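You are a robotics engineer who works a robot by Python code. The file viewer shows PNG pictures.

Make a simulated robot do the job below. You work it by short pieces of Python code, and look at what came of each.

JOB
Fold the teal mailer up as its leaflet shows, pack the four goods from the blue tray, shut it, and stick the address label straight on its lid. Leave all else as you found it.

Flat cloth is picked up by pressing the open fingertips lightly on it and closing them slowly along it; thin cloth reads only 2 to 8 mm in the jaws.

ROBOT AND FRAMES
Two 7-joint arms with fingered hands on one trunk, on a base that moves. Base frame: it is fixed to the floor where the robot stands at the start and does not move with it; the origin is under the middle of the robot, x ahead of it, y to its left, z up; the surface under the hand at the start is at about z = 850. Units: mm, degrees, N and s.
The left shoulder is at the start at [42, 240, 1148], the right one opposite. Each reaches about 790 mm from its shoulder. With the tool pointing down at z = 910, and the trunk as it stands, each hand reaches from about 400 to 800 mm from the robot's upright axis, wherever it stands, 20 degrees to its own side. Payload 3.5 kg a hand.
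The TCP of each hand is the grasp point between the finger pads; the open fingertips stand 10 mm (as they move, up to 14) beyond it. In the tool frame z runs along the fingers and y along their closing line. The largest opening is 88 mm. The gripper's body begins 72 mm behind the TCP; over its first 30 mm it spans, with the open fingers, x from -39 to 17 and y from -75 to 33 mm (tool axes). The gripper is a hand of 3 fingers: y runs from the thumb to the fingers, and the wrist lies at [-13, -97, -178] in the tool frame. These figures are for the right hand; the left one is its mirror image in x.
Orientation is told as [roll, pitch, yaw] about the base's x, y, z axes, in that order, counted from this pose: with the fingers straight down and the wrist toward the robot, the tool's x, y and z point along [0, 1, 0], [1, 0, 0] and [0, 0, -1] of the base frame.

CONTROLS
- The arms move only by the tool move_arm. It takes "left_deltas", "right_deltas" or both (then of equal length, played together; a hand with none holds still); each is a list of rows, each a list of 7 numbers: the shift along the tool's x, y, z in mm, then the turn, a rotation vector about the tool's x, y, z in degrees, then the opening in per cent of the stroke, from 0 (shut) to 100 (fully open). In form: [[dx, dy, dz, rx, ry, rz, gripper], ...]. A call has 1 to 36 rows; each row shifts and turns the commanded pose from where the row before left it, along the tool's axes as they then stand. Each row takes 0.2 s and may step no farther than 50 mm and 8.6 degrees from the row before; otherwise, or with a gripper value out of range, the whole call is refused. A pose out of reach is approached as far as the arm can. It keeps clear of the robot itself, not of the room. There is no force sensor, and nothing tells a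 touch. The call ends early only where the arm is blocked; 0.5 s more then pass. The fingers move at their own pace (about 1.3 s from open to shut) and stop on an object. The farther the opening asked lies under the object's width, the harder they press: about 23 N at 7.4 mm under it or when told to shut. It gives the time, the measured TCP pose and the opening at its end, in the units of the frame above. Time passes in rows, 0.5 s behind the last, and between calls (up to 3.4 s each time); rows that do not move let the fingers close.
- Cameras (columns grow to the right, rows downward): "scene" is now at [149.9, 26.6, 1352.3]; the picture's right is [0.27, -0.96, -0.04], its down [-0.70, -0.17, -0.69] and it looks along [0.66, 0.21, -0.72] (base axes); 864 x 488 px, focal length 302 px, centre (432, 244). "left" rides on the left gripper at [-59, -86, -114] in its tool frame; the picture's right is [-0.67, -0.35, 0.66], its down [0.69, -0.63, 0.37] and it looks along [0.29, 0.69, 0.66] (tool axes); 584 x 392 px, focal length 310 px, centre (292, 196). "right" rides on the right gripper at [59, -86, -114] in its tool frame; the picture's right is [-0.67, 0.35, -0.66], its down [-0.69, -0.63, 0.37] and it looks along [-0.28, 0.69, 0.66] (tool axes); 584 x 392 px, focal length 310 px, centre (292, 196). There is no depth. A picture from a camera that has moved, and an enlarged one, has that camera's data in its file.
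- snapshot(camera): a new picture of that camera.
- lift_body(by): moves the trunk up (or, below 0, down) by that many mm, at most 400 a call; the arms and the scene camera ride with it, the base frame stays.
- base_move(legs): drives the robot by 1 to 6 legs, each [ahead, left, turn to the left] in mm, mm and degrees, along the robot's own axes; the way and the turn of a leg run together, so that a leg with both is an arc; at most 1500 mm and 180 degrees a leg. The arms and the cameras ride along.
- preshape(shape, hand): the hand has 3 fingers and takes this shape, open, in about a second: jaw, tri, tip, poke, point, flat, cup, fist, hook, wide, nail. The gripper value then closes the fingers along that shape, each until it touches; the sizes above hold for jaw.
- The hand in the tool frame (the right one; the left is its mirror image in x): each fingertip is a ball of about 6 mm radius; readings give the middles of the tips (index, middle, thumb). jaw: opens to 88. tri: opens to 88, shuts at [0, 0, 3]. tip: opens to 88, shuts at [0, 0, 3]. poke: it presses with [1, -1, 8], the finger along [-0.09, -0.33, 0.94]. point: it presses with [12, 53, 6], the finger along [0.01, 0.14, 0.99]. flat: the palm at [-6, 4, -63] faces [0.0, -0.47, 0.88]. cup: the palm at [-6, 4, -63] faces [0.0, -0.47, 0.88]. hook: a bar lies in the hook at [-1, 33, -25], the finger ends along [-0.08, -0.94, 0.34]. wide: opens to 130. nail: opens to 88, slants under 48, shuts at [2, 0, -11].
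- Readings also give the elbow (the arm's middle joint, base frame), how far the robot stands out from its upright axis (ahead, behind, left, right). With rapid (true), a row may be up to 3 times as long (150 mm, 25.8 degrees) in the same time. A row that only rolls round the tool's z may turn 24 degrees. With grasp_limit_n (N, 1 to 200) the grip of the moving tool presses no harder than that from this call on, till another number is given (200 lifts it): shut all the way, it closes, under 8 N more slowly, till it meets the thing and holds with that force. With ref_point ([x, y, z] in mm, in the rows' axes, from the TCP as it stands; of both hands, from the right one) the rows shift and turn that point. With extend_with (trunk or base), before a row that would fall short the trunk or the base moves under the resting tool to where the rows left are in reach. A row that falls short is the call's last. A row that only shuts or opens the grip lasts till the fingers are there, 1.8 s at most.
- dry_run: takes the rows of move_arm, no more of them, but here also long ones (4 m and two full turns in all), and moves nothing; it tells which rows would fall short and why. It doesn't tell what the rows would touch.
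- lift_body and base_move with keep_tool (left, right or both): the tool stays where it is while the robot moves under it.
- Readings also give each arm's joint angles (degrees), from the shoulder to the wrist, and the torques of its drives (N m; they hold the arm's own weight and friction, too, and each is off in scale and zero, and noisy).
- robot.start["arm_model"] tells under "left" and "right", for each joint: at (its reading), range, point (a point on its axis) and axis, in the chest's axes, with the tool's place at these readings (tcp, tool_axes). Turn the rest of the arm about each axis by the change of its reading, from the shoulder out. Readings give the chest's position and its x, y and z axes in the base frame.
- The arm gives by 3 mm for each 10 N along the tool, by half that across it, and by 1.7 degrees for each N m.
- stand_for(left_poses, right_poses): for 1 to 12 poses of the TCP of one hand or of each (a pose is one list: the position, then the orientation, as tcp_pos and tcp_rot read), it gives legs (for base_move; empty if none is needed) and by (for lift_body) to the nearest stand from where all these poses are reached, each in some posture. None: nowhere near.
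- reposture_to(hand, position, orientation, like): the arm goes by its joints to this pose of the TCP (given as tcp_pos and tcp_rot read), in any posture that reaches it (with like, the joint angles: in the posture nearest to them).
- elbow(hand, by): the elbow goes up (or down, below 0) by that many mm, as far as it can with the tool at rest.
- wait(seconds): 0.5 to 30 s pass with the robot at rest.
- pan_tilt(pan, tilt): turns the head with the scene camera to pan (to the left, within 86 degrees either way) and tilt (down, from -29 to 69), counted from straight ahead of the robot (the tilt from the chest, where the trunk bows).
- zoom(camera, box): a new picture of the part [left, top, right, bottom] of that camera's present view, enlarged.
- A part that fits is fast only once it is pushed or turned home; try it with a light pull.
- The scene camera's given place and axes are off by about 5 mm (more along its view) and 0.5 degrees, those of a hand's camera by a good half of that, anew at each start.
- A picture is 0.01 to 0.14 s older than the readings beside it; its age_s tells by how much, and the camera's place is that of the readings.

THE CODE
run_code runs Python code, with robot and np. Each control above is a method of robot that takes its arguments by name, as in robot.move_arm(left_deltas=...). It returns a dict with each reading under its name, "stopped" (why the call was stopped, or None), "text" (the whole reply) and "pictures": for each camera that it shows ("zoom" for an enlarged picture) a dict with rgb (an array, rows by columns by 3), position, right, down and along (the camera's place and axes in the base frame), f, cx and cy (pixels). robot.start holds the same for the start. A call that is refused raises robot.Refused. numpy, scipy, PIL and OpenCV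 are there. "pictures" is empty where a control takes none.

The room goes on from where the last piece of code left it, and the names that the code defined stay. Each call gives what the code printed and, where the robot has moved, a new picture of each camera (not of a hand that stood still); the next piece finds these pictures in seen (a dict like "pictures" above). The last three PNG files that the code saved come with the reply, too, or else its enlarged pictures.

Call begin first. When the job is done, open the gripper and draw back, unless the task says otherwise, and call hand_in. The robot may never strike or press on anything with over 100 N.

Request:
begin()

```text
The code runs in /workdir/runs/start0.
time: 0.0
left_tcp_pos: [342.9, 453.1, 1042.9]
left_tcp_rot: [-0.1, 0.1, -0.2]
left_width: 87.6
left_shape: jaw
left_fingertips: [[-5.7, 49.0, 2.1], [8.8, 49.9, 2.3], [-0.3, -50.0, 0.9]]
left_joint angles: [-30.9, 77.1, 57.6, 127.8, 110.2, -89.7, 47.5]
left_joint torques: [0.65, 5.48, 5.74, 0.65, -0.02, 0.21, -0.03]
left_elbow: [-16.0, 535.5, 1121.1]
right_tcp_pos: [342.3, 15.5, 1092.2]
right_tcp_rot: [-0.2, 0.1, 0.0]
right_width: 87.8
right_shape: jaw
right_fingertips: [[5.8, 48.7, 1.6], [-9.4, 50.2, 2.9], [0.2, -50.0, 1.1]]
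right_joint angles: [132.7, 41.5, -83.8, 129.0, -124.0, 101.2, -94.4]
right_joint torques: [11.38, 5.05, 4.93, -2.73, -0.38, -0.07, -0.1]
right_elbow: [309.0, -266.5, 1357.6]
trunk travel left (down, up): [-225.0, 230.0]
robot x, y, heading: [-2.2, -1.2, -0.2]
stands out: [407.0, 230.0, 597.0, 330.0]
chest position: [13.6, 2.6, 1148.4]
chest axes: [[0.9899, -0.0002, -0.1416], [0.0, 1.0, -0.0017], [0.1416, 0.0016, 0.9899]]
head pan, tilt: [16.0, 38.6]
at 0 s; pictures: scene, right, left
```

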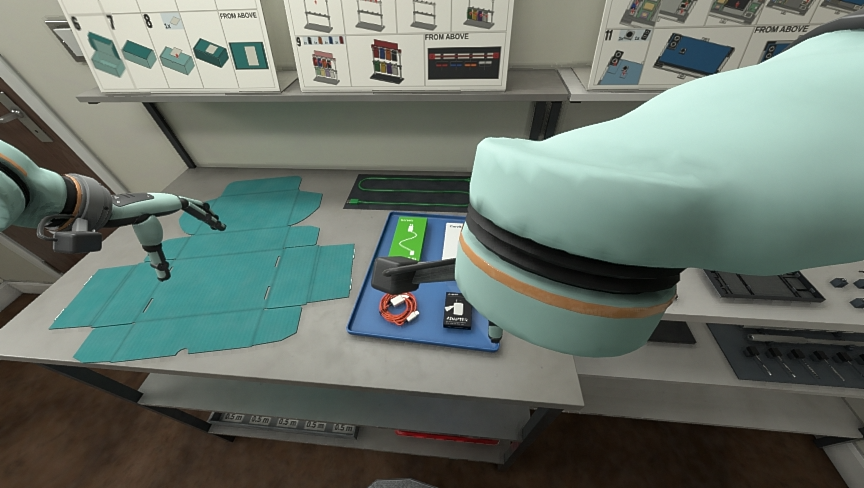

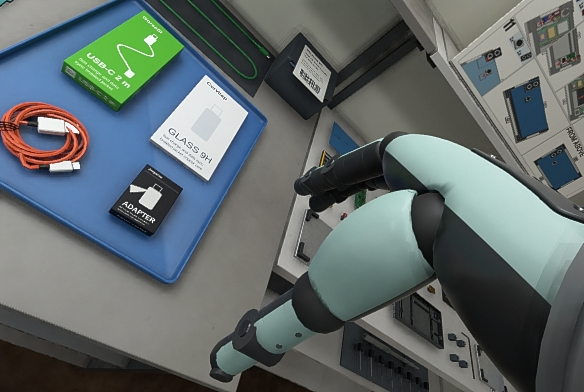

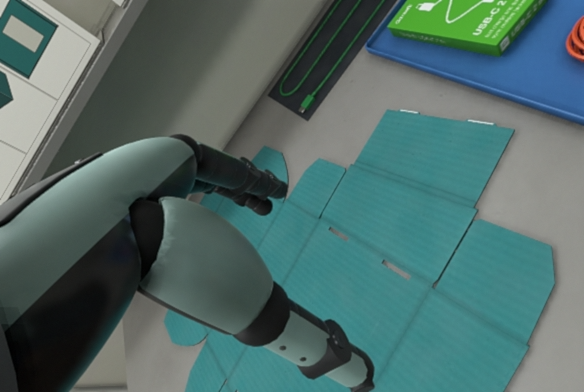

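```python
import numpy as np, json
print({k:v for k,v in robot.start.items() if k not in ('pictures','text')})
r=robot.pan_tilt(pan=35,tilt=5)
print(r['text'])
```

```text
{'stopped': None, 'time': 0.0, 'left_tcp_pos': [342.9, 453.1, 1042.9], 'left_tcp_rot': [-0.1, 0.1, -0.2], 'left_width': 87.6, 'left_shape': 'jaw', 'left_fingertips': [[-5.7, 49.0, 2.1], [8.8, 49.9, 2.3], [-0.3, -50.0, 0.9]], 'left_joint angles': [-30.9, 77.1, 57.6, 127.8, 110.2, -89.7, 47.5], 'left_joint torques': [0.65, 5.48, 5.74, 0.65, -0.02, 0.21, -0.03], 'left_elbow': [-16.0, 535.5, 1121.1], 'right_tcp_pos': [342.3, 15.5, 1092.2], 'right_tcp_rot': [-0.2, 0.1, 0.0], 'right_width': 87.8, 'right_shape': 'jaw', 'right_fingertips': [[5.8, 48.7, 1.6], [-9.4, 50.2, 2.9], [0.2, -50.0, 1.1]], 'right_joint angles': [132.7, 41.5, -83.8, 129.0, -124.0, 101.2, -94.4], 'right_joint torques': [11.38, 5.05, 4.93, -2.73, -0.38, -0.07, -0.1], 'right_elbow': [309.0, -266.5, 1357.6], 'trunk travel left (down, up)': [-225.0, 230.0], 'robot x, y, heading': [-2.2, -1.2, -0.2], 'stands out': [407.0, 230.0, 597.0, 330.0], 'chest position': [13.6, 2.6, 1148.4], 'chest axes': [[0.9899, -0.0002, -0.1416], [0.0, 1.0, -0.0017], [0.1416, 0.0016, 0.9899]], 'head pan, tilt': [16.0, 38.6], 'arm_model': {'left': {'at': [-30.85, 77.12, 57.58, 127.81, 110.2, -89.69, 47.46], 'range': [[-66.0, 170.0], [-23.0, 147.0], [-147.0, 147.0], [2.0, 144.0], [-164.0, 164.0], [-164.0, 164.0], [-172.0, 172.0]], 'point': [[37.7, 171.1, 1.2], [27.4, 237.7, 4.0], [4.2, 323.8, -9.9], [-25.8, 533.6, -29.0], [57.8, 528.8, 17.9], [216.5, 461.1, 107.4], [255.5, 461.1, 68.7]], 'axis': [[0.0008, -0.9549, -0.2971], [0.8594, 0.1526, -0.4881], [0.2569, -0.9541, 0.154], [0.4884, -0.0094, -0.8726], [-0.8163, 0.3484, -0.4607], [-0.8049, -0.5846, -0.1015], [-0.7095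, -0.0011, 0.7047]], 'slides': [False, False, False, False, False, False, False], 'tcp': [337.7, 448.7, -54.8], 'tool_axes': [[0.0008, 1.0, 0.0023], [0.9898, -0.0012, 0.1425], [0.1425, 0.0022, -0.9898]]}, 'right': {'at': [132.69, 41.48, -83.84, 129.01, -124.04, 101.24, -94.43], 'range': [[-66.0, 170.0], [-23.0, 147.0], [-147.0, 147.0], [2.0, 144.0], [-164.0, 164.0], [-164.0, 164.0], [-172.0, 172.0]], 'point': [[37.8, -174.9, 0.7], [52.4, -232.5, 32.5], [112.8, -251.6, 96.9], [260.3, -268.1, 249.4], [257.1, -174.0, 231.0], [209.6, -1.5, 155.0], [248.6, -1.4, 116.2]], 'axis': [[-0.0003, -0.9558, 0.2939], [0.6794, -0.2159, -0.7013], [0.6687, -0.2114, 0.7129], [-0.7079, 0.1123, 0.6973], [-0.2441, 0.8875, -0.3908], [-0.2546, 0.0688, -0.9646], [0.7088, 0.0016, -0.7055]], 'slides': [False, False, False, False, False, False, False], 'tcp': [330.7, 11.6, -7.3], 'tool_axes': [[-0.0002, 1.0, 0.0021], [0.9899, -0.0001, 0.1415], [0.1415, 0.0021, -0.9899]]}}}
time: 1.4
left_tcp_pos: [343.4, 453.0, 1043.1]
left_tcp_rot: [-0.1, 0.1, -0.2]
left_width: 87.6
left_shape: jaw
left_fingertips: [[-5.7, 49.0, 2.1], [8.8, 49.9, 2.3], [-0.3, -50.0, 0.9]]
left_joint angles: [-30.8, 77.3, 57.5, 127.7, 110.3, -89.7, 47.5]
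left_joint torques: [0.59, 5.56, 5.9, 0.93, -0.05, 0.23, -0.05]
left_elbow: [-15.5, 537.8, 1123.2]
right_tcp_pos: [342.2, 15.7, 1092.4]
right_tcp_rot: [-0.2, 0.2, 0.0]
right_width: 87.8
right_shape: jaw
right_fingertips: [[5.8, 48.7, 1.6], [-9.4, 50.2, 2.9], [0.2, -50.0, 1.1]]
right_joint angles: [132.7, 41.4, -83.8, 128.9, -123.9, 101.3, -94.5]
right_joint torques: [11.3, 5.02, 4.7, -2.08, -0.37, -0.04, -0.14]
right_elbow: [305.5, -266.5, 1360.8]
trunk travel left (down, up): [-225.0, 230.0]
robot x, y, heading: [-2.2, -1.2, -0.2]
stands out: [407.0, 230.0, 597.0, 330.0]
chest position: [13.7, 2.6, 1148.4]
chest axes: [[0.9899, -0.0002, -0.1416], [0.0, 1.0, -0.0017], [0.1416, 0.0017, 0.9899]]
head pan, tilt: [35.0, 4.9]
at 1 s; pictures: scene
```

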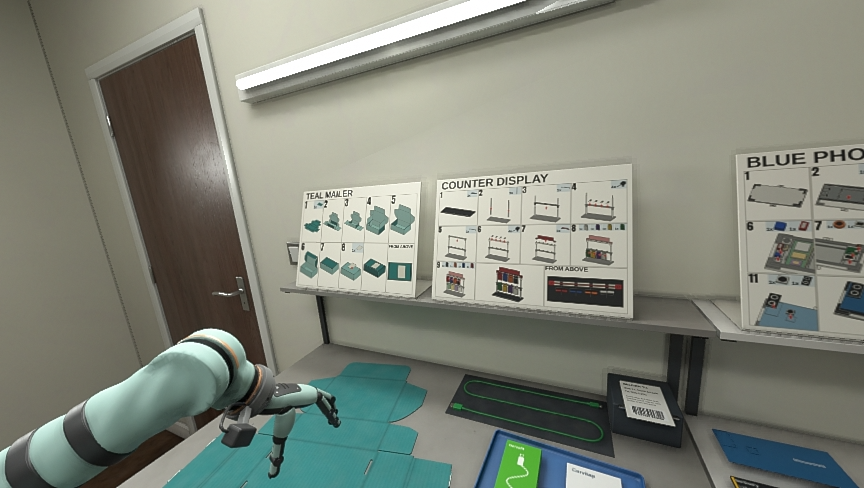

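```python
from PIL import Image
def save(p,name,s=1):
    im=Image.fromarray(np.asarray(p['rgb']).astype(np.uint8))
    if s!=1: im=im.resize((int(im.width*s),int(im.height*s)),Image.LANCZOS)
    im.save(name)
r=robot.zoom(camera='scene',box=[290,175,430,305]); print(r['pictures']['zoom']['rgb'].shape); save(r['pictures']['zoom'],'a.png')
r=robot.zoom(camera='scene',box=[295,195,360,245]); save(r['pictures']['zoom'],'b.png')
r=robot.zoom(camera='scene',box=[355,190,425,245]); save(r['pictures']['zoom'],'c.png')
print(r['text'])
```

```text
(488, 864, 3)
8.87 times; it has an f, cx and cy of its own
at 1 s; pictures: a.png, b.png, c.png
```

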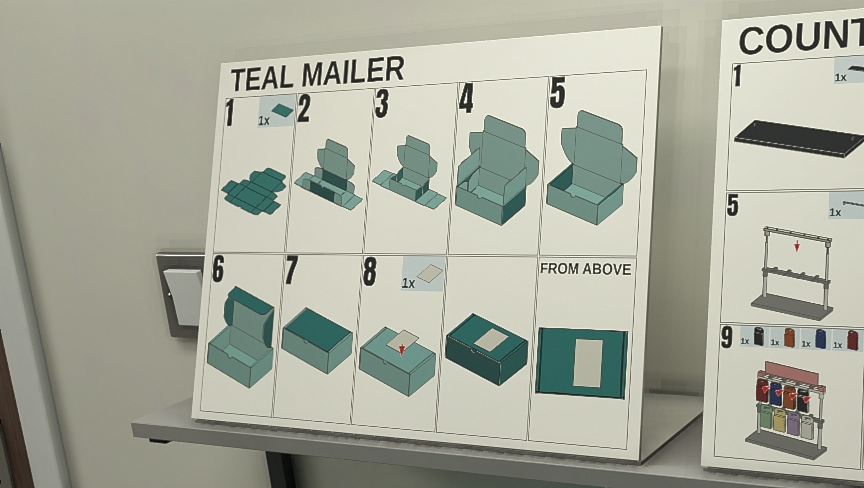

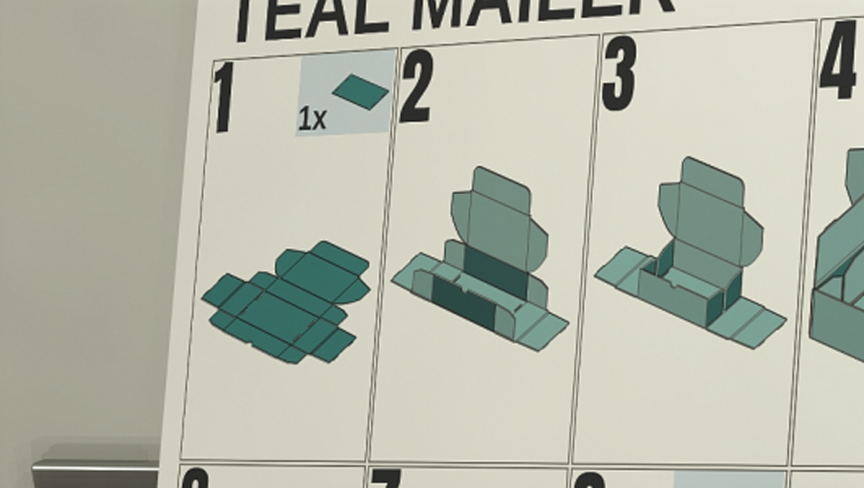

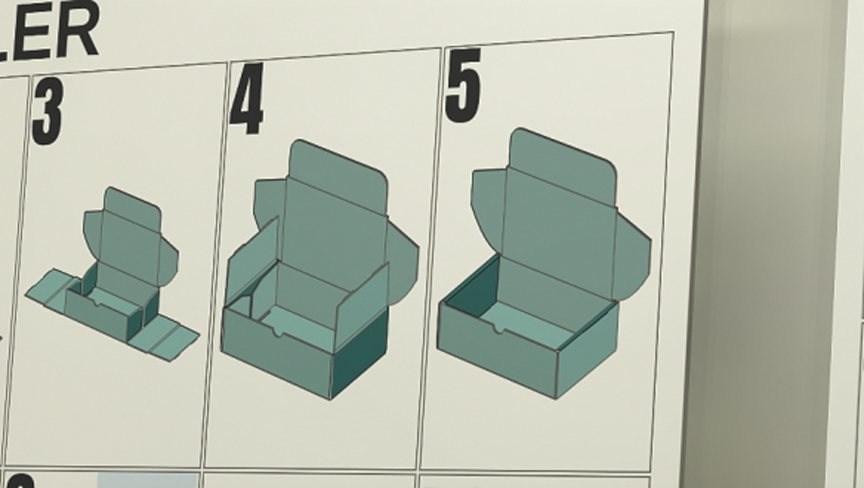

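```python
r=robot.zoom(camera='scene',box=[295,240,365,292]); save(r['pictures']['zoom'],'a.png')
r=robot.zoom(camera='scene',box=[355,242,425,296]); save(r['pictures']['zoom'],'b.png')
r=robot.zoom(camera='scene',box=[590,365,700,455]); save(r['pictures']['zoom'],'c.png')
```

```text
at 1 s; pictures: a.png, b.png, c.png
```

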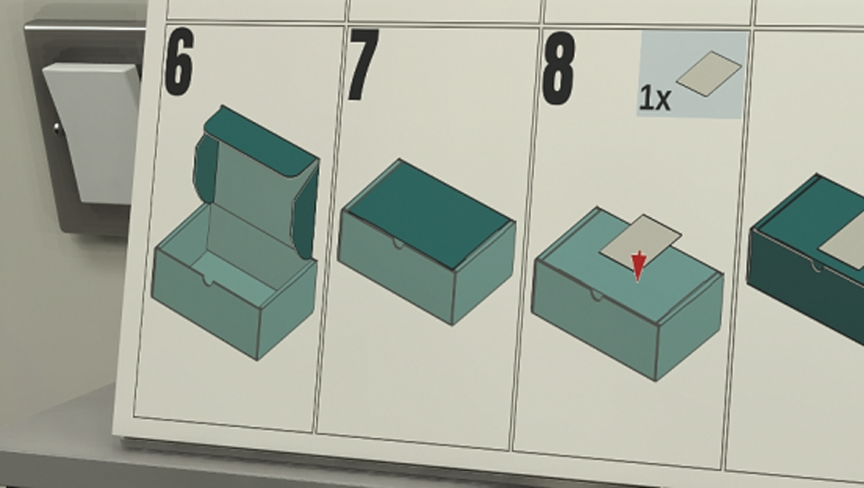

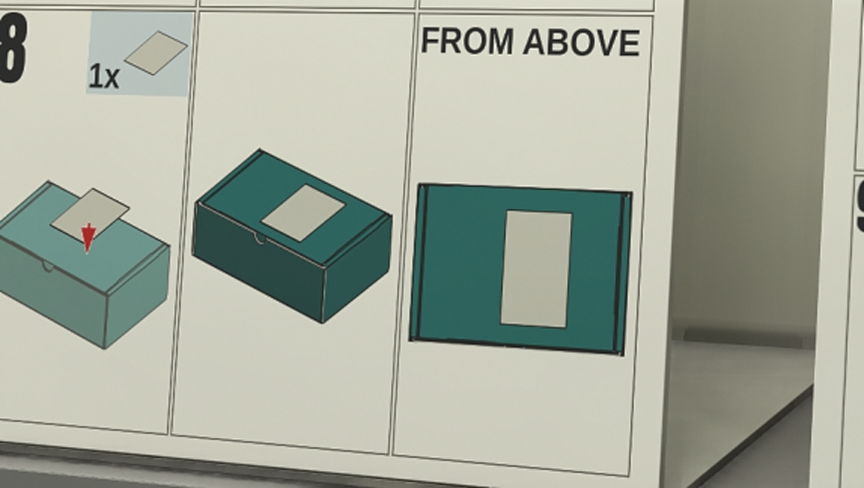

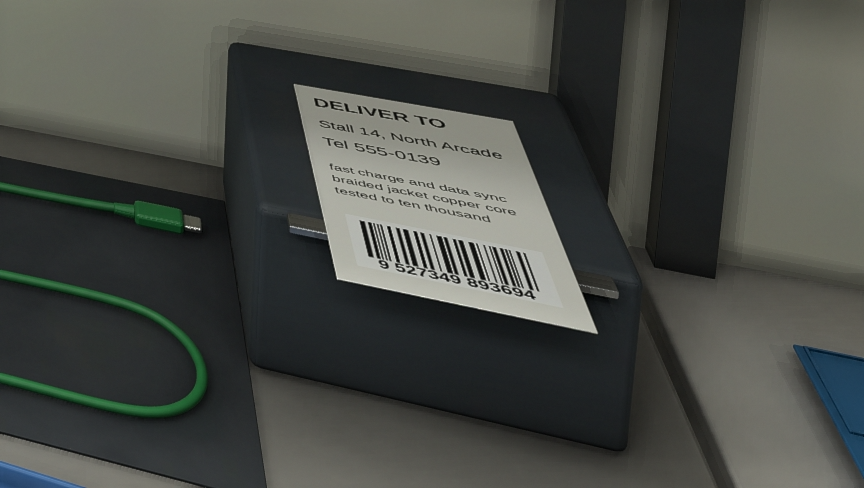

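```python
from scipy.spatial.transform import Rotation as Rot
import cv2
R0=np.array([[0,1,0],[1,0,0],[0,0,-1]],float).T
def rpy2R(rpy): return Rot.from_euler('xyz',rpy,degrees=True).as_matrix()@R0
def R2rpy(R): return Rot.from_matrix(R@R0.T).as_euler('xyz',degrees=True)
S={'last':robot.start}
def upd(r):
    if 'left_tcp_pos' in r: S['last']=r
    return r
def pose(h):
    r=S['last']; return np.array(r[h+'_tcp_pos'],float), rpy2R(r[h+'_tcp_rot'])
def ray(p,u,v):
    d=np.array(p['along'])+np.array(p['right'])*(u-p['cx'])/p['f']+np.array(p['down'])*(v-p['cy'])/p['f']
    return np.array(p['position'],float), d/np.linalg.norm(d)
def onz(p,u,v,z=850):
    o,d=ray(p,u,v); return o+d*(z-o[2])/d[2]
def proj(p,X):
    X=np.asarray(X,float)-np.array(p['position']); a=X@np.array(p['along'])
    return np.stack([p['cx']+p['f']*(X@np.array(p['right']))/a, p['cy']+p['f']*(X@np.array(p['down']))/a],-1)
def tri(obs):
    A=np.zeros((3,3));b=np.zeros(3)
    for p,u,v in obs:
        o,d=ray(p,u,v);M=np.eye(3)-np.outer(d,d);A+=M;b+=M@o
    X=np.linalg.solve(A,b)
    return X,[round(float(np.linalg.norm(np.cross(X-ray(p,u,v)[0],ray(p,u,v)[1]))),1) for p,u,v in obs]
def ortho(p,x0,x1,y0,y1,z=850,s=1.5,grid=50):
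    # top view: up = +x, left=+y
    xs=np.arange(x1,x0,-1/s);ys=np.arange(y1,y0,-1/s)
    Y,X=np.meshgrid(ys,xs);P=np.stack([X,Y,np.full_like(X,z)],-1)
    uv=proj(p,P).astype(np.float32)
    im=cv2.remap(np.asarray(p['rgb']).astype(np.uint8),uv[...,0]-0.5,uv[...,1]-0.5,cv2.INTER_CUBIC)
    if grid:
        for x in range(int(np.ceil(x0/grid)*grid),int(x1),grid):
            for y in range(int(np.ceil(y0/grid)*grid),int(y1),grid):
                cv2.drawMarker(im,(int((y1-y)*s),int((x1-x)*s)),(255,255,0),cv2.MARKER_CROSS,7,1)
            cv2.putText(im,str(x),(0,int((x1-x)*s)+4),0,0.4,(255,255,0),1)
        for y in range(int(np.ceil(y0/grid)*grid),int(y1),grid):
            cv2.putText(im,str(y),(int((y1-y)*s)-12,10),0,0.4,(255,255,0),1)
    return im
def sv(im,n): Image.fromarray(im).save(n)
np.set_printoptions(precision=1,suppress=True)
r=upd(robot.pan_tilt(pan=45,tilt=45))
print(r['text'])
print(robot.start['text'][:200])
```

```text
time: 2.9
left_tcp_pos: [343.4, 453.0, 1043.1]
left_tcp_rot: [-0.1, 0.1, -0.2]
left_width: 87.6
left_shape: jaw
left_fingertips: [[-5.7, 49.0, 2.1], [8.8, 49.9, 2.3], [-0.3, -50.0, 0.9]]
left_joint angles: [-30.8, 77.3, 57.5, 127.7, 110.3, -89.7, 47.5]
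left_joint torques: [1.0, 5.65, 5.9, 0.7, -0.05, 0.22, -0.04]
left_elbow: [-15.5, 537.8, 1123.2]
right_tcp_pos: [342.2, 15.7, 1092.4]
right_tcp_rot: [-0.2, 0.2, 0.0]
right_width: 87.8
right_shape: jaw
right_fingertips: [[5.8, 48.7, 1.6], [-9.4, 50.2, 2.9], [0.2, -50.0, 1.1]]
right_joint angles: [132.7, 41.4, -83.8, 128.9, -123.9, 101.3, -94.5]
right_joint torques: [11.39, 4.93, 4.88, -2.01, -0.4, -0.09, -0.07]
right_elbow: [305.5, -266.5, 1360.8]
trunk travel left (down, up): [-225.0, 230.0]
robot x, y, heading: [-2.2, -1.2, -0.2]
stands out: [407.0, 230.0, 597.0, 330.0]
chest position: [13.6, 2.6, 1148.4]
chest axes: [[0.9899, -0.0002, -0.1416], [0.0, 1.0, -0.0017], [0.1416, 0.0017, 0.9899]]
head pan, tilt: [45.1, 44.9]
time: 0.0
left_tcp_pos: [342.9, 453.1, 1042.9]
left_tcp_rot: [-0.1, 0.1, -0.2]
left_width: 87.6
left_shape: jaw
left_fingertips: [[-5.7, 49.0, 2.1], [8.8, 49.9, 2.3], [-0.3, -50.0, 0.9]]
left_joint an
at 3 s; pictures: scene
```

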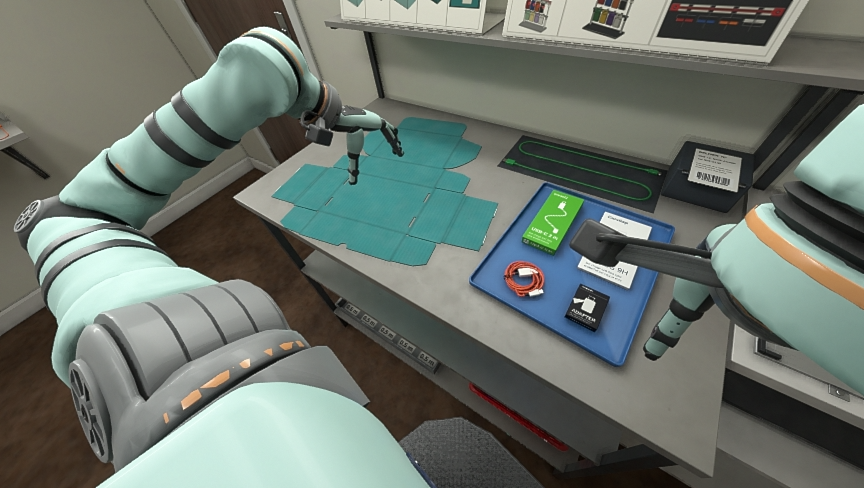

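```python
p0=seen['scene']
print({k:v for k,v in p0.items() if k!='rgb'})
sv(ortho(p0,150,850,-300,900,s=1.1),'a.png')
r=robot.zoom(camera='scene',box=[250,100,530,280]); pz0=r['pictures']['zoom']; save(pz0,'b.png')
sv(ortho(pz0,200,800,150,800,s=1.5),'c.png')
```

```text
{'position': array([ 122.8,   61.6, 1346.5]), 'right': array([ 0.7, -0.7, -0.1]), 'down': array([-0.6, -0.5, -0.6]), 'along': array([ 0.4,  0.5, -0.8]), 'f': 302.3, 'cx': 432.0, 'cy': 244.0, 'age_s': 0.052}
at 3 s; pictures: a.png, b.png, c.png
```

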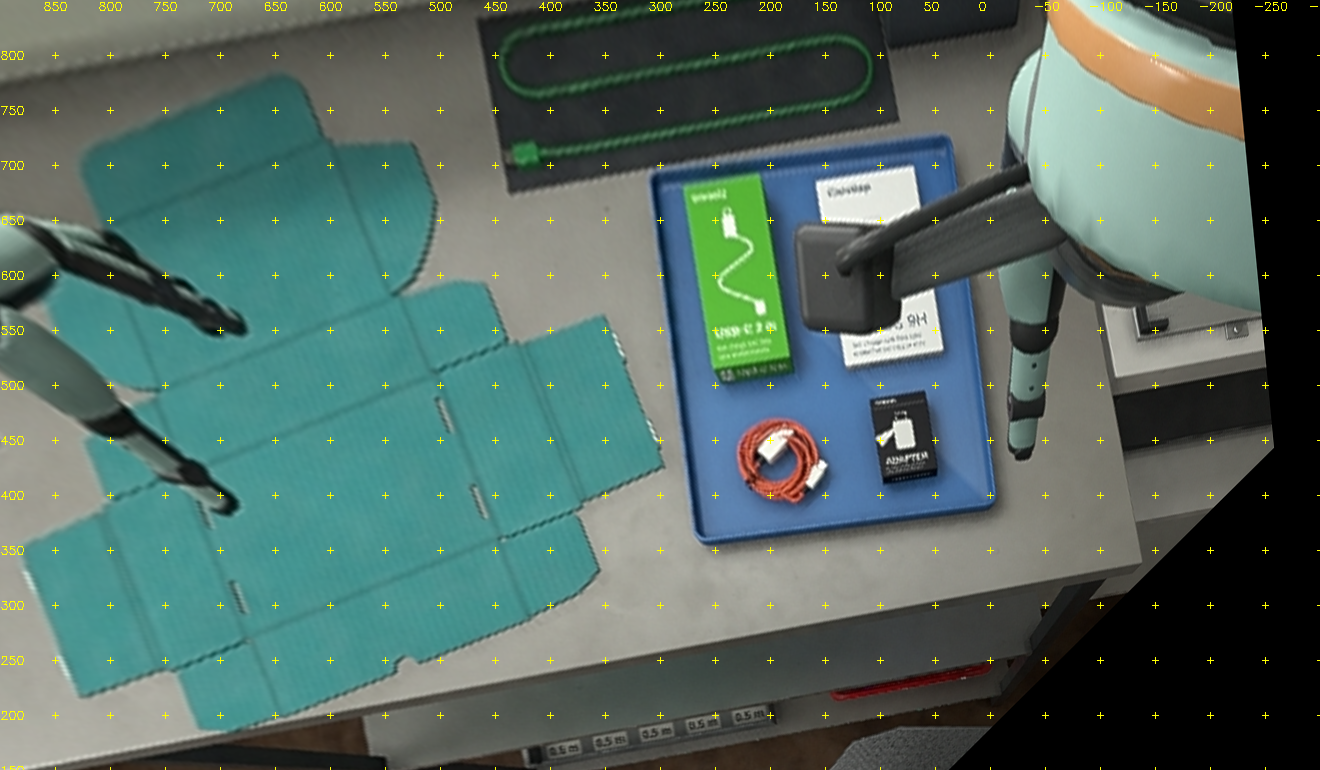

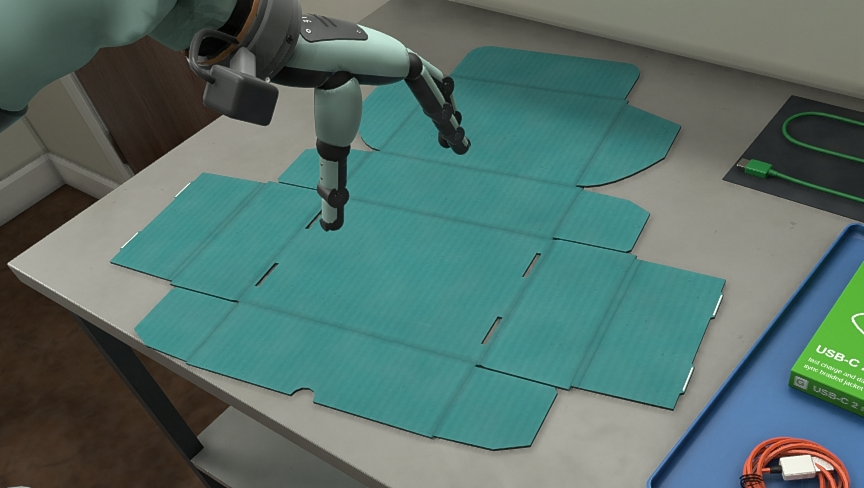

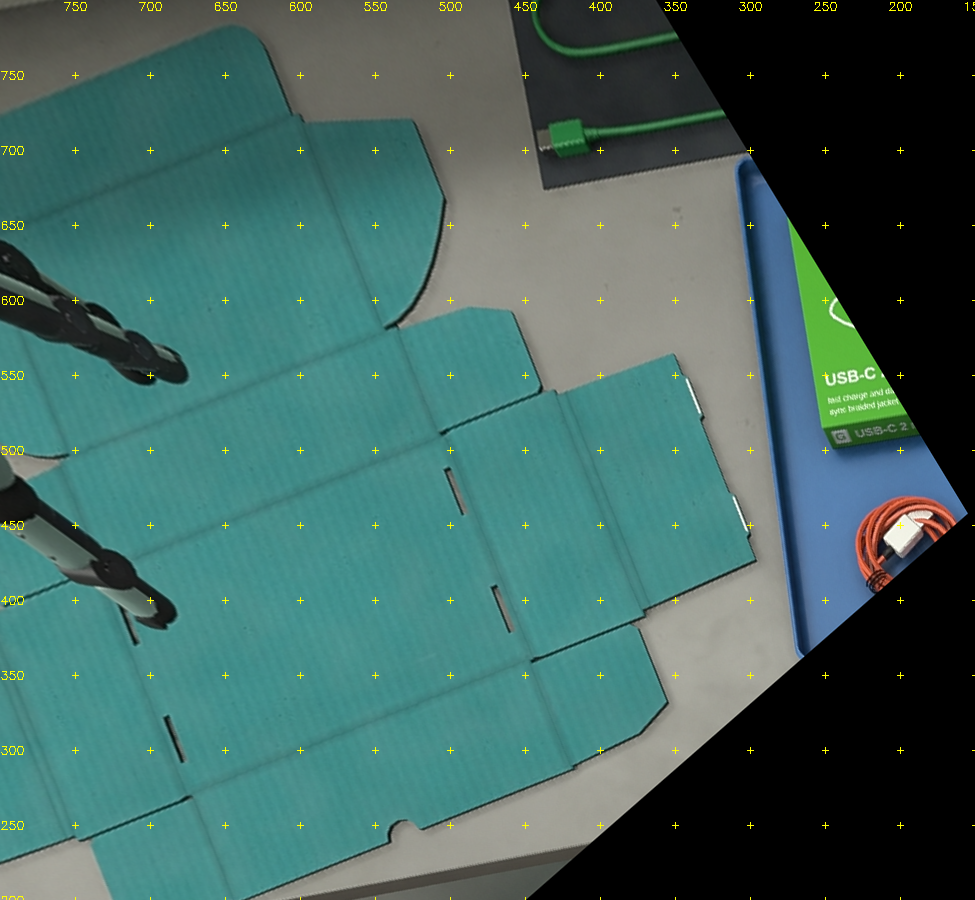

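```python
r=upd(robot.pan_tilt(pan=85,tilt=40)); r=robot.snapshot(camera='scene'); save(r['pictures']['scene'],'a.png')
r=upd(robot.pan_tilt(pan=0,tilt=69)); r=robot.snapshot(camera='scene'); save(r['pictures']['scene'],'b.png')
r=upd(robot.pan_tilt(pan=20,tilt=25)); r=robot.snapshot(camera='scene'); p1=r['pictures']['scene']
```

```text
at 8 s; pictures: scene, a.png, b.png
```

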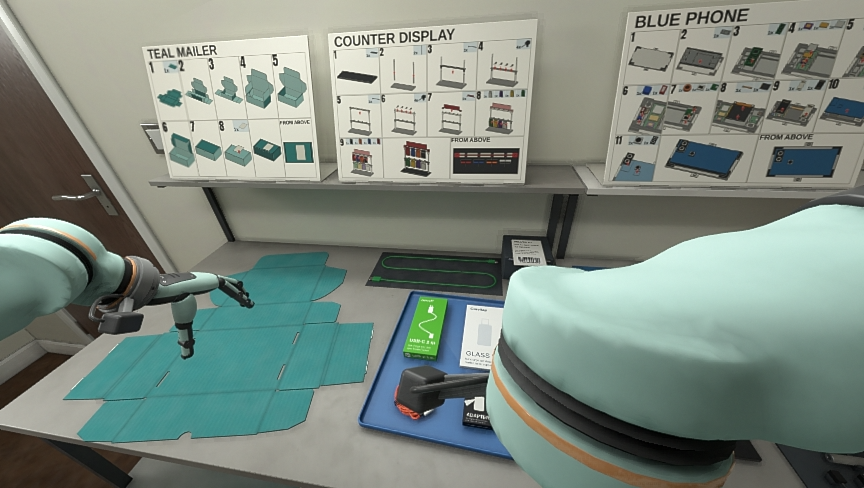

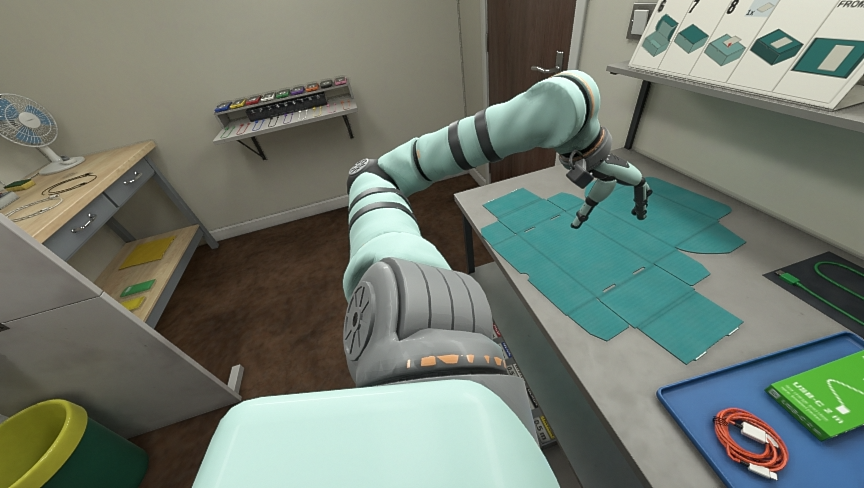

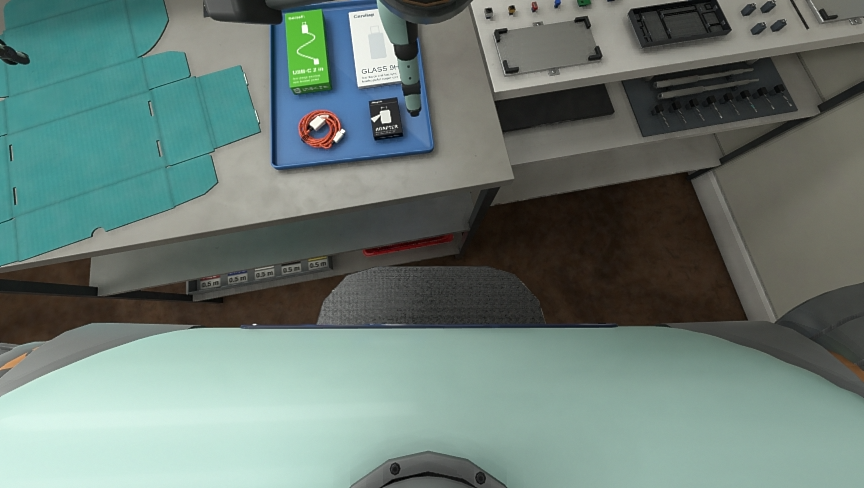

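```python
r=upd(robot.base_move(legs=[[-121,394,0],[0,0,21]]))
print(r['text'])
r=upd(robot.pan_tilt(pan=0,tilt=35))
```

```text
time: 11.7
left_tcp_pos: [36.4, 942.2, 1042.2]
left_tcp_rot: [-0.1, 0.1, 21.1]
left_width: 87.6
left_shape: jaw
left_fingertips: [[-5.7, 49.0, 2.1], [8.8, 49.9, 2.3], [-0.3, -50.0, 0.9]]
left_joint angles: [-30.8, 77.2, 57.6, 127.8, 110.3, -89.7, 47.5]
left_joint torques: [0.41, 5.34, 5.89, 0.77, 0.03, 0.13, -0.07]
left_elbow: [-329.7, 890.3, 1122.9]
right_tcp_pos: [195.1, 534.9, 1091.5]
right_tcp_rot: [-0.1, 0.3, 21.1]
right_width: 87.9
right_shape: jaw
right_fingertips: [[5.8, 48.7, 1.6], [-9.4, 50.2, 2.9], [0.2, -50.0, 1.1]]
right_joint angles: [132.7, 41.5, -83.9, 129.0, -124.0, 101.2, -94.5]
right_joint torques: [11.99, 4.16, 5.05, -2.54, -0.33, -0.02, -0.04]
right_elbow: [263.1, 260.8, 1360.0]
trunk travel left (down, up): [-225.0, 230.0]
robot x, y, heading: [-118.1, 396.0, 20.9]
stands out: [407.0, 262.0, 597.0, 331.0]
chest position: [-108.1, 403.6, 1148.1]
chest axes: [[0.9231, 0.3573, -0.1419], [-0.3612, 0.9325, -0.0013], [0.1318, 0.0524, 0.9899]]
head pan, tilt: [19.9, 25.1]
at 13 s; pictures: scene, right, left
```

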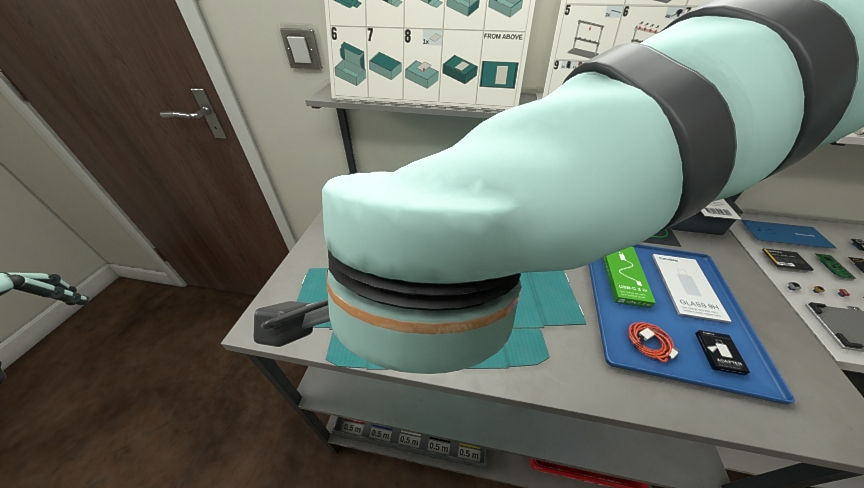

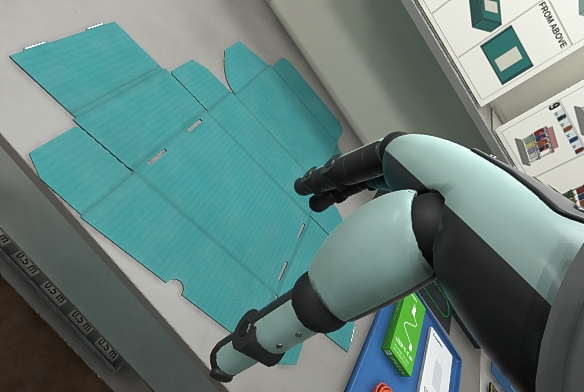

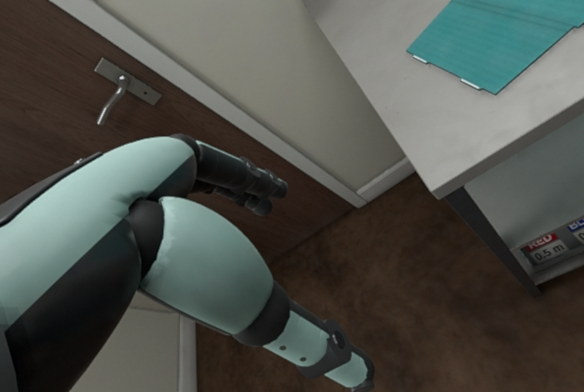

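```python
HD=21.0; OW=np.array([390,590,850.]); RW=Rot.from_euler('z',HD,degrees=True).as_matrix()
def W2B(p): return OW+RW@np.asarray(p,float)
def B2W(p): return (np.asarray(p,float)-OW)@RW
def RwB(rpy): return RW@rpy2R(rpy)      # orientation given in W frame
def wpose(h):
    p,R=pose(h); return B2W(p), R2rpy(RW.T@R)
AM=robot.start['arm_model']
def fk(h,q,full=False):
    m=AM[h];T=np.eye(4);pts=[]
    for i in range(7):
        a=np.array(m['axis'][i]);a/=np.linalg.norm(a);p=np.array(m['point'][i])
        pts.append(T[:3,:3]@p+T[:3,3])
        R=Rot.from_rotvec(a*np.radians(q[i]-m['at'][i])).as_matrix()
        Ti=np.eye(4);Ti[:3,:3]=R;Ti[:3,3]=p-R@p;T=T@Ti
    r=S['last'];C=np.array(r['chest axes']).T;c=np.array(r['chest position'])
    P=c+C@(T[:3,:3]@np.array(m['tcp'])+T[:3,3]);R=C@T[:3,:3]@np.array(m['tool_axes']).T
    if full: return P,R,[c+C@x for x in pts]
    return P,R
for h in ('left','right'):
    P,R=fk(h,S['last'][h+'_joint angles']);print(P,R2rpy(R),pose(h)[0],wpose(h))
P,R=fk('right',[-30.9,77.1,-57.6,127.8,-110.2,89.7,-47.5]);print(B2W(P),R2rpy(RW.T@R))
```

```text
[  34.4  940.2 1045.3] [ 0.  0. 21.] [  36.3  942.5 1042. ] (array([-203.9,  455.8,  192. ]), array([-0.1,  0.1,  0.1]))
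[ 192.3  532.4 1094.2] [ 0.   0.  21.1] [ 194.7  535.1 1091.6] (array([-202. ,   18.7,  241.6]), array([-0.1,  0.3, -0. ]))
[-721.6 -222.3  -17.5] [ -72.9  -19.5 -160.3]
at 13 s; pictures: none, as the robot has not moved
```

```python
import itertools
ql=np.array(S['last']['left_joint angles'])
for s in itertools.product([1,-1],repeat=5):
    q=ql.copy(); q[[0,2,4,5,6]]*=np.array(s)
    P,R=fk('right',q)
    if np.linalg.norm(B2W(P)-np.array([-204,-420,192]))<150: print(s,B2W(P),R2rpy(RW.T@R))
from scipy.optimize import least_squares
def ik(h,P,R,q0,w=0.02):
    rg=np.array(AM[h]['range'],float)
    def f(q):
        p,r=fk(h,q); return np.r_[(p-P),Rot.from_matrix(r@R.T).as_rotvec(degrees=True)*3,(q-q0)*w]
    s=least_squares(f,np.clip(q0,rg[:,0]+1,rg[:,1]-1),bounds=(rg[:,0],rg[:,1]))
    return s.x,np.linalg.norm(s.fun[:6])
for h in ('left','right'):
    P,R,pts=fk(h,np.zeros(7),True); print(h,[B2W(x) for x in pts],B2W(P),RW.T@R)
```

```text
(1, 1, 1, 1, 1) [-204.5 -447.   195.4] [-0.   0.   0.2]
(1, 1, 1, 1, -1) [-188.8 -490.3  207.1] [-44.6  31.4  69. ]
(1, 1, -1, -1, 1) [-185.8 -451.6  206.7] [-44.4  39.3  99.6]
(1, 1, -1, -1, -1) [-169.4 -411.9  226.8] [  32.5   66.1 -110.8]
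left [array([-495. ,  176.1,  293.7]), array([-495.2,  243.5,  293.6]), array([-507.8,  243.5,  204.3]), array([-508.6,  243.5,   -8.5]), array([-550. ,  243.4,  -95.1]), array([-577.3,  243.4, -287.5]), array([-584.9,  243.4, -341.9])] [-634.6  230.7 -481.7] [[-0.   0.7 -0.7]
 [ 1.   0.  -0. ]
 [ 0.  -0.7 -0.7]]
right [array([-494.2, -169.9,  293.7]), array([-494.1, -237.3,  293.8]), array([-506.7, -237.3,  204.3]), array([-507.6, -237.4,   -8.5]), array([-548.9, -237.5,  -95. ]), array([-576.2, -237.6, -287.5]), array([-583.9, -237.6, -341.9])] [-633.6 -225.  -481.7] [[-0.   0.7 -0.7]
 [ 1.   0.  -0. ]
 [ 0.  -0.7 -0.7]]
at 13 s; pictures: none, as the robot has not moved
```

```python
def repost(h,pw,rpyw,like=None):
    kw=dict(hand=h,position=[float(x) for x in W2B(pw)],orientation=[float(x) for x in R2rpy(RwB(rpyw))])
    if like is not None: kw['like']=[float(x) for x in like]
    r=upd(robot.reposture_to(**kw)); CMD.pop(h,None); return r
CMD={}
def st():
    r=S['last']
    for h in ('left','right'):
        p,a=wpose(h); print(h,'W',p,a,'w',r[h+'_width'],r[h+'_shape'],'q',np.array(r[h+'_joint angles']).round(0),'elb',B2W(r[h+'_elbow']).round(0))
    print('t',r['time'],'stopped',r['stopped'],'chest',B2W(r['chest position']))
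r=repost('right',[-190,-400,220],[0,0,0],ql); st()
r=upd(robot.pan_tilt(pan=0,tilt=35))
```

```text
left W [-203.4  454.5  193.3] [-0.1  0.1  0.1] w 87.6 jaw q [-31.  77.  58. 128. 111. -90.  47.] elb [-560.  542.  269.]
right W [-190.2 -398.6  219.8] [ 0.  -0.2 -0.1] w 87.7 jaw q [-30.  86.  60. 131. 113. -90.  59.] elb [-533. -537.  304.]
t 18.0 stopped None chest [-531.8    3.9  295.9]
at 19 s; pictures: scene, right
```

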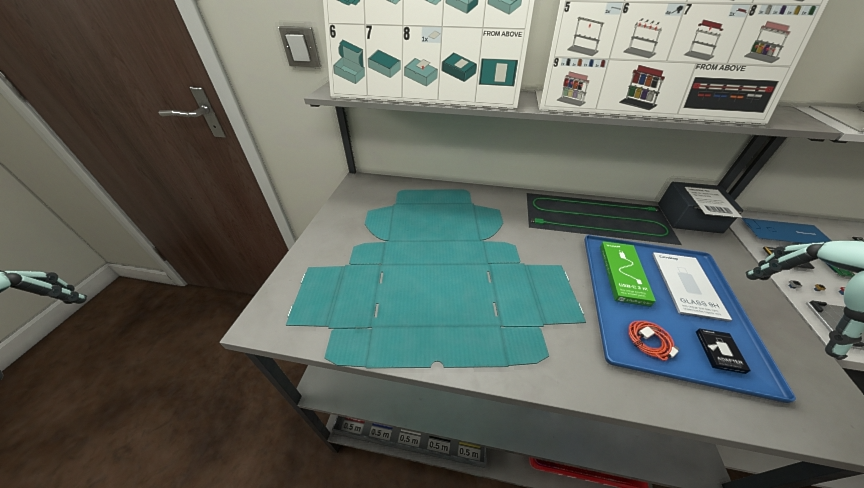

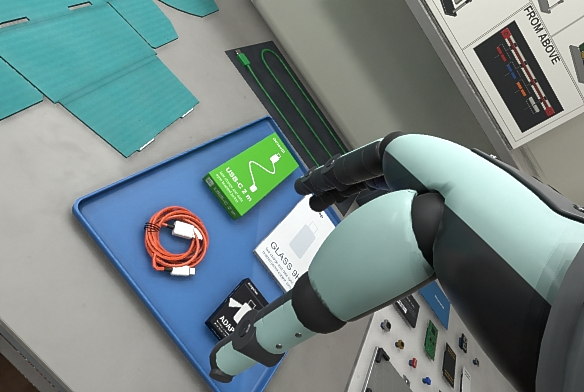

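```python
def orthoW(p,x0,x1,y0,y1,z=0,s=1.5,grid=50):
    xs=np.arange(x1,x0,-1/s);ys=np.arange(y1,y0,-1/s)
    Y,X=np.meshgrid(ys,xs);P=np.stack([X,Y,np.full_like(X,z)],-1)@RW.T+OW
    uv=proj(p,P).astype(np.float32)
    im=cv2.remap(np.asarray(p['rgb']).astype(np.uint8),uv[...,0]-0.5,uv[...,1]-0.5,cv2.INTER_CUBIC)
    if grid:
        for x in range(int(np.ceil(x0/grid)*grid),int(x1),grid):
            for y in range(int(np.ceil(y0/grid)*grid),int(y1),grid):
                cv2.drawMarker(im,(int(round((y1-y)*s)),int(round((x1-x)*s))),(255,255,0),cv2.MARKER_CROSS,7,1)
            cv2.putText(im,str(x),(0,int((x1-x)*s)+4),0,0.4,(255,255,0),1)
        for y in range(int(np.ceil(y0/grid)*grid),int(y1),grid):
            cv2.putText(im,str(y),(int((y1-y)*s)-12,10),0,0.4,(255,255,0),1)
    return im
def onW(p,u,v,z=0): return B2W(onz(p,u,v,850+z))
def triW(obs):
    X,e=tri(obs); return B2W(X),e
def projW(p,X): return proj(p,np.asarray(X,float)@RW.T+OW)
def zm(box,cam='scene',name=None):
    p=robot.zoom(camera=cam,box=[int(x) for x in box])['pictures']['zoom']
    if name: save(p,name)
    return p
def snap(cam='scene',name=None,s=1):
    p=robot.snapshot(camera=cam)['pictures'][cam]
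    if name: save(p,name,s)
    return p
ps2=seen['scene']; pr2=seen['right']
pz=zm([270,185,600,372],name='a.png')
sv(orthoW(pz,-200,420,-330,330,s=1.7),'b.png')
pz2=zm([350,300,560,380],name='c.png')
print(B2W(pz['position']))
```

```text
[-388.8    3.5  504.3]
at 19 s; pictures: a.png, b.png, c.png
```

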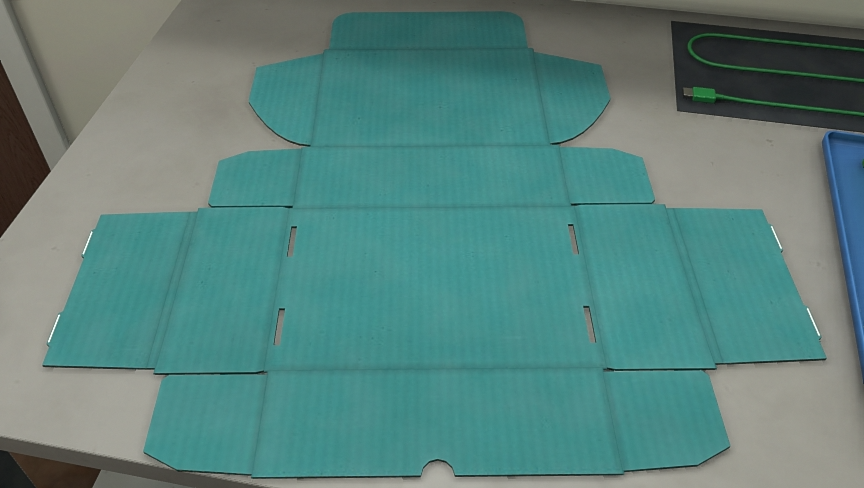

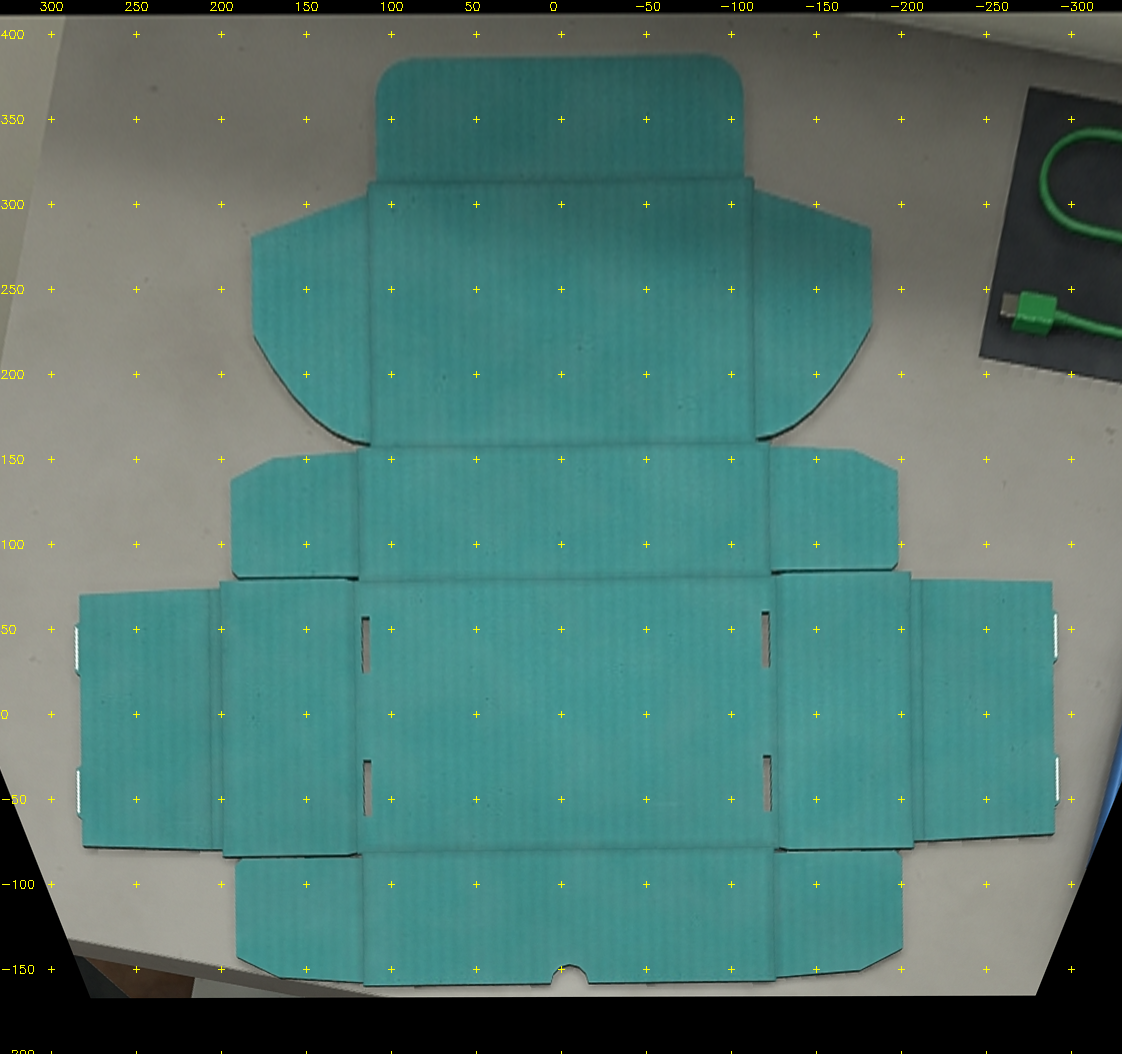

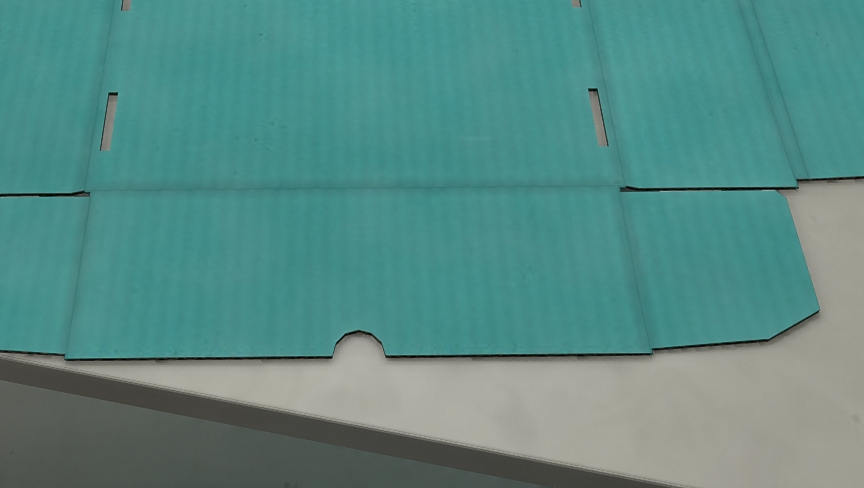

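```python
GR={'left':100,'right':100}
def cmd(h):
    if h not in CMD: CMD[h]=pose(h)
    return CMD[h]
def sync(*hs):
    for h in (hs or ('left','right')): CMD[h]=pose(h)
def wc(h):
    p,R=cmd(h); return B2W(p),RW.T@R
def asR(o):
    o=np.asarray(o,float); return o if o.shape==(3,3) else rpy2R(o)
def interp(h,wps,step=25,rstep=7,n=None):
    # wps: list of (pW, oriW or None, grip or None [,n]); returns dense list of (pW,RW_,g)
    p,R=wc(h);g=GR[h];out=[]
    for w in wps:
        p1=p if w[0] is None else np.asarray(w[0],float);R1=R if w[1] is None else asR(w[1]);g1=g if (len(w)<3 or w[2] is None) else w[2]
        rv=Rot.from_matrix(R.T@R1).as_rotvec()
        k=max(1,int(np.ceil(np.linalg.norm(p1-p)/step-1e-6)),int(np.ceil(np.degrees(np.linalg.norm(rv))/rstep-1e-6)))
        if len(w)>3: k=max(k,w[3])
        for i in range(1,k+1): out.append((p+(p1-p)*i/k,R@Rot.from_rotvec(rv*i/k).as_matrix(),g1))
        p,R,g=p1,R1,g1
    return out
def torows(p,R,dense):
    rows=[]
    for p1,R1,g in dense:
        rows.append([float(x) for x in np.r_[R.T@(p1-p),Rot.from_matrix(R.T@R1).as_rotvec(degrees=True),g]]);p,R=p1,R1
    return rows
def play(D,quiet=False,**kw):
    n=max(len(v) for v in D.values())
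    for h in D: D[h]=D[h]+[D[h][-1]]*(n-len(D[h]))
    for i in range(0,n,36):
        a={h+'_deltas':torows(*wc(h),D[h][i:i+36]) for h in D}
        r=upd(robot.move_arm(**a,**kw)); bad=bool(r['stopped'])
        for h in D:
            p,R,g=D[h][i:i+36][-1];CMD[h]=(W2B(p),RW@R);GR[h]=g
            pm,Rm=pose(h);e=B2W(pm)-p;er=Rot.from_matrix(RW.T@Rm@R.T).as_rotvec(degrees=True)
            if not quiet or bad: print(h,'at',B2W(pm),R2rpy(RW.T@Rm),'err',e,er,'w',r[h+'_width'],'q',np.array(r[h+'_joint angles']).round(0))
        if bad:
            print('STOPPED',r['stopped']); 
            for h in D: sync(h)
            return r
    return r
def go(left=None,right=None,step=25,rstep=7,quiet=False,**kw):
    D={}
    if left: D['left']=interp('left',left,step,rstep)
    if right: D['right']=interp('right',right,step,rstep)
    return play(D,quiet,**kw)
def dry(h,wps):
    d=interp(h,wps,1e4,170)
    r=robot.dry_run(**{h+'_deltas':torows(*wc(h),d)}); return r['text']
def shape(h,s):
    r=upd(robot.preshape(shape=s,hand=h)); GR[h]=100; return r
sync()
print(dry('right',[([-100,-100,250],[0,0,80])]))
```

```text
every row is in reach
right fingertips at the last pose, as now bent (base frame): [[319.0, 507.0, 1098.0], [333.0, 510.0, 1097.0], [343.0, 410.0, 1099.0]]
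at 19 s; pictures: scene
```

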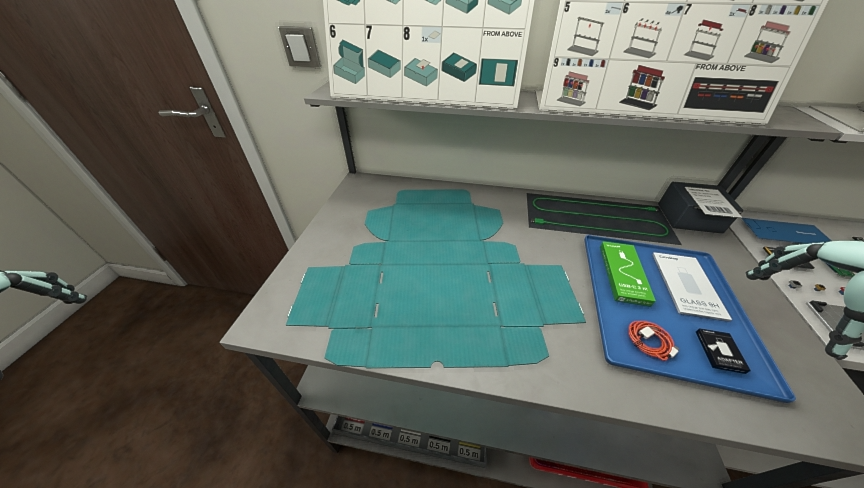

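```python
r=go(right=[([-100,-60,220],[0,0,80])],step=40)
r=shape('right','nail'); print(r['right_fingertips'],r['right_width'])
def zW(X,half=40,cam='scene',name=None):
    p=snap(cam); u,v=projW(p,X); H,Wd=p['rgb'].shape[:2]
    hw=half*Wd/H
    u=min(max(u,hw),Wd-hw);v=min(max(v,half),H-half)
    return zm([u-hw,v-half,u+hw,v+half],cam,name)
zW([-100,-60,250],70,name='a.png')
for g,n in ((50,None),(30,'b.png'),(15,None),(0,'c.png')):
    r=go(right=[(None,None,g)],quiet=True); print(g,r['right_fingertips'],r['right_width'])
    if n: zW([-100,-60,240],45,name=n)
st()
```

```text
right at [-99.7 -63.2 220.8] [ 0.1  0.2 79.8] err [ 0.3 -3.2  0.8] [-0.2  0.1 -0.2] w 87.7 q [ 74.  50. -35. 110. 125. -98.  22.]
[[0.3, 48.2, 1.7], [-7.8, -2.5, -34.5], [0.2, -50.0, 1.1]] 86.2
50 [[0.7, 27.4, -11.4], [-7.8, -3.0, -39.0], [1.8, -29.3, -10.8]] 43.5
30 [[0.8, 18.2, -11.1], [-7.1, -3.1, -39.8], [1.6, -20.0, -11.4]] 27.2
15 [[1.6, 12.3, -10.9], [-8.6, -3.5, -40.5], [1.6, -13.3, -11.6]] 13.6
0 [[5.3, 1.6, -9.6], [-8.3, -3.0, -41.8], [2.4, -6.0, -11.9]] 0.0
left W [-203.3  456.   192.7] [-0.1  0.1  0.1] w 87.6 jaw q [-31.  77.  58. 128. 111. -90.  47.] elb [-564.  542.  274.]
right W [-99.5 -63.3 220.4] [ 0.1  0.2 79.8] w 0.0 nail q [ 74.  50. -35. 110. 125. -98.  22.] elb [-216. -391.  265.]
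t 29.9 stopped None chest [-529.3    4.4  296.8]
at 30 s; pictures: scene, right, a.png, b.png, c.png
```

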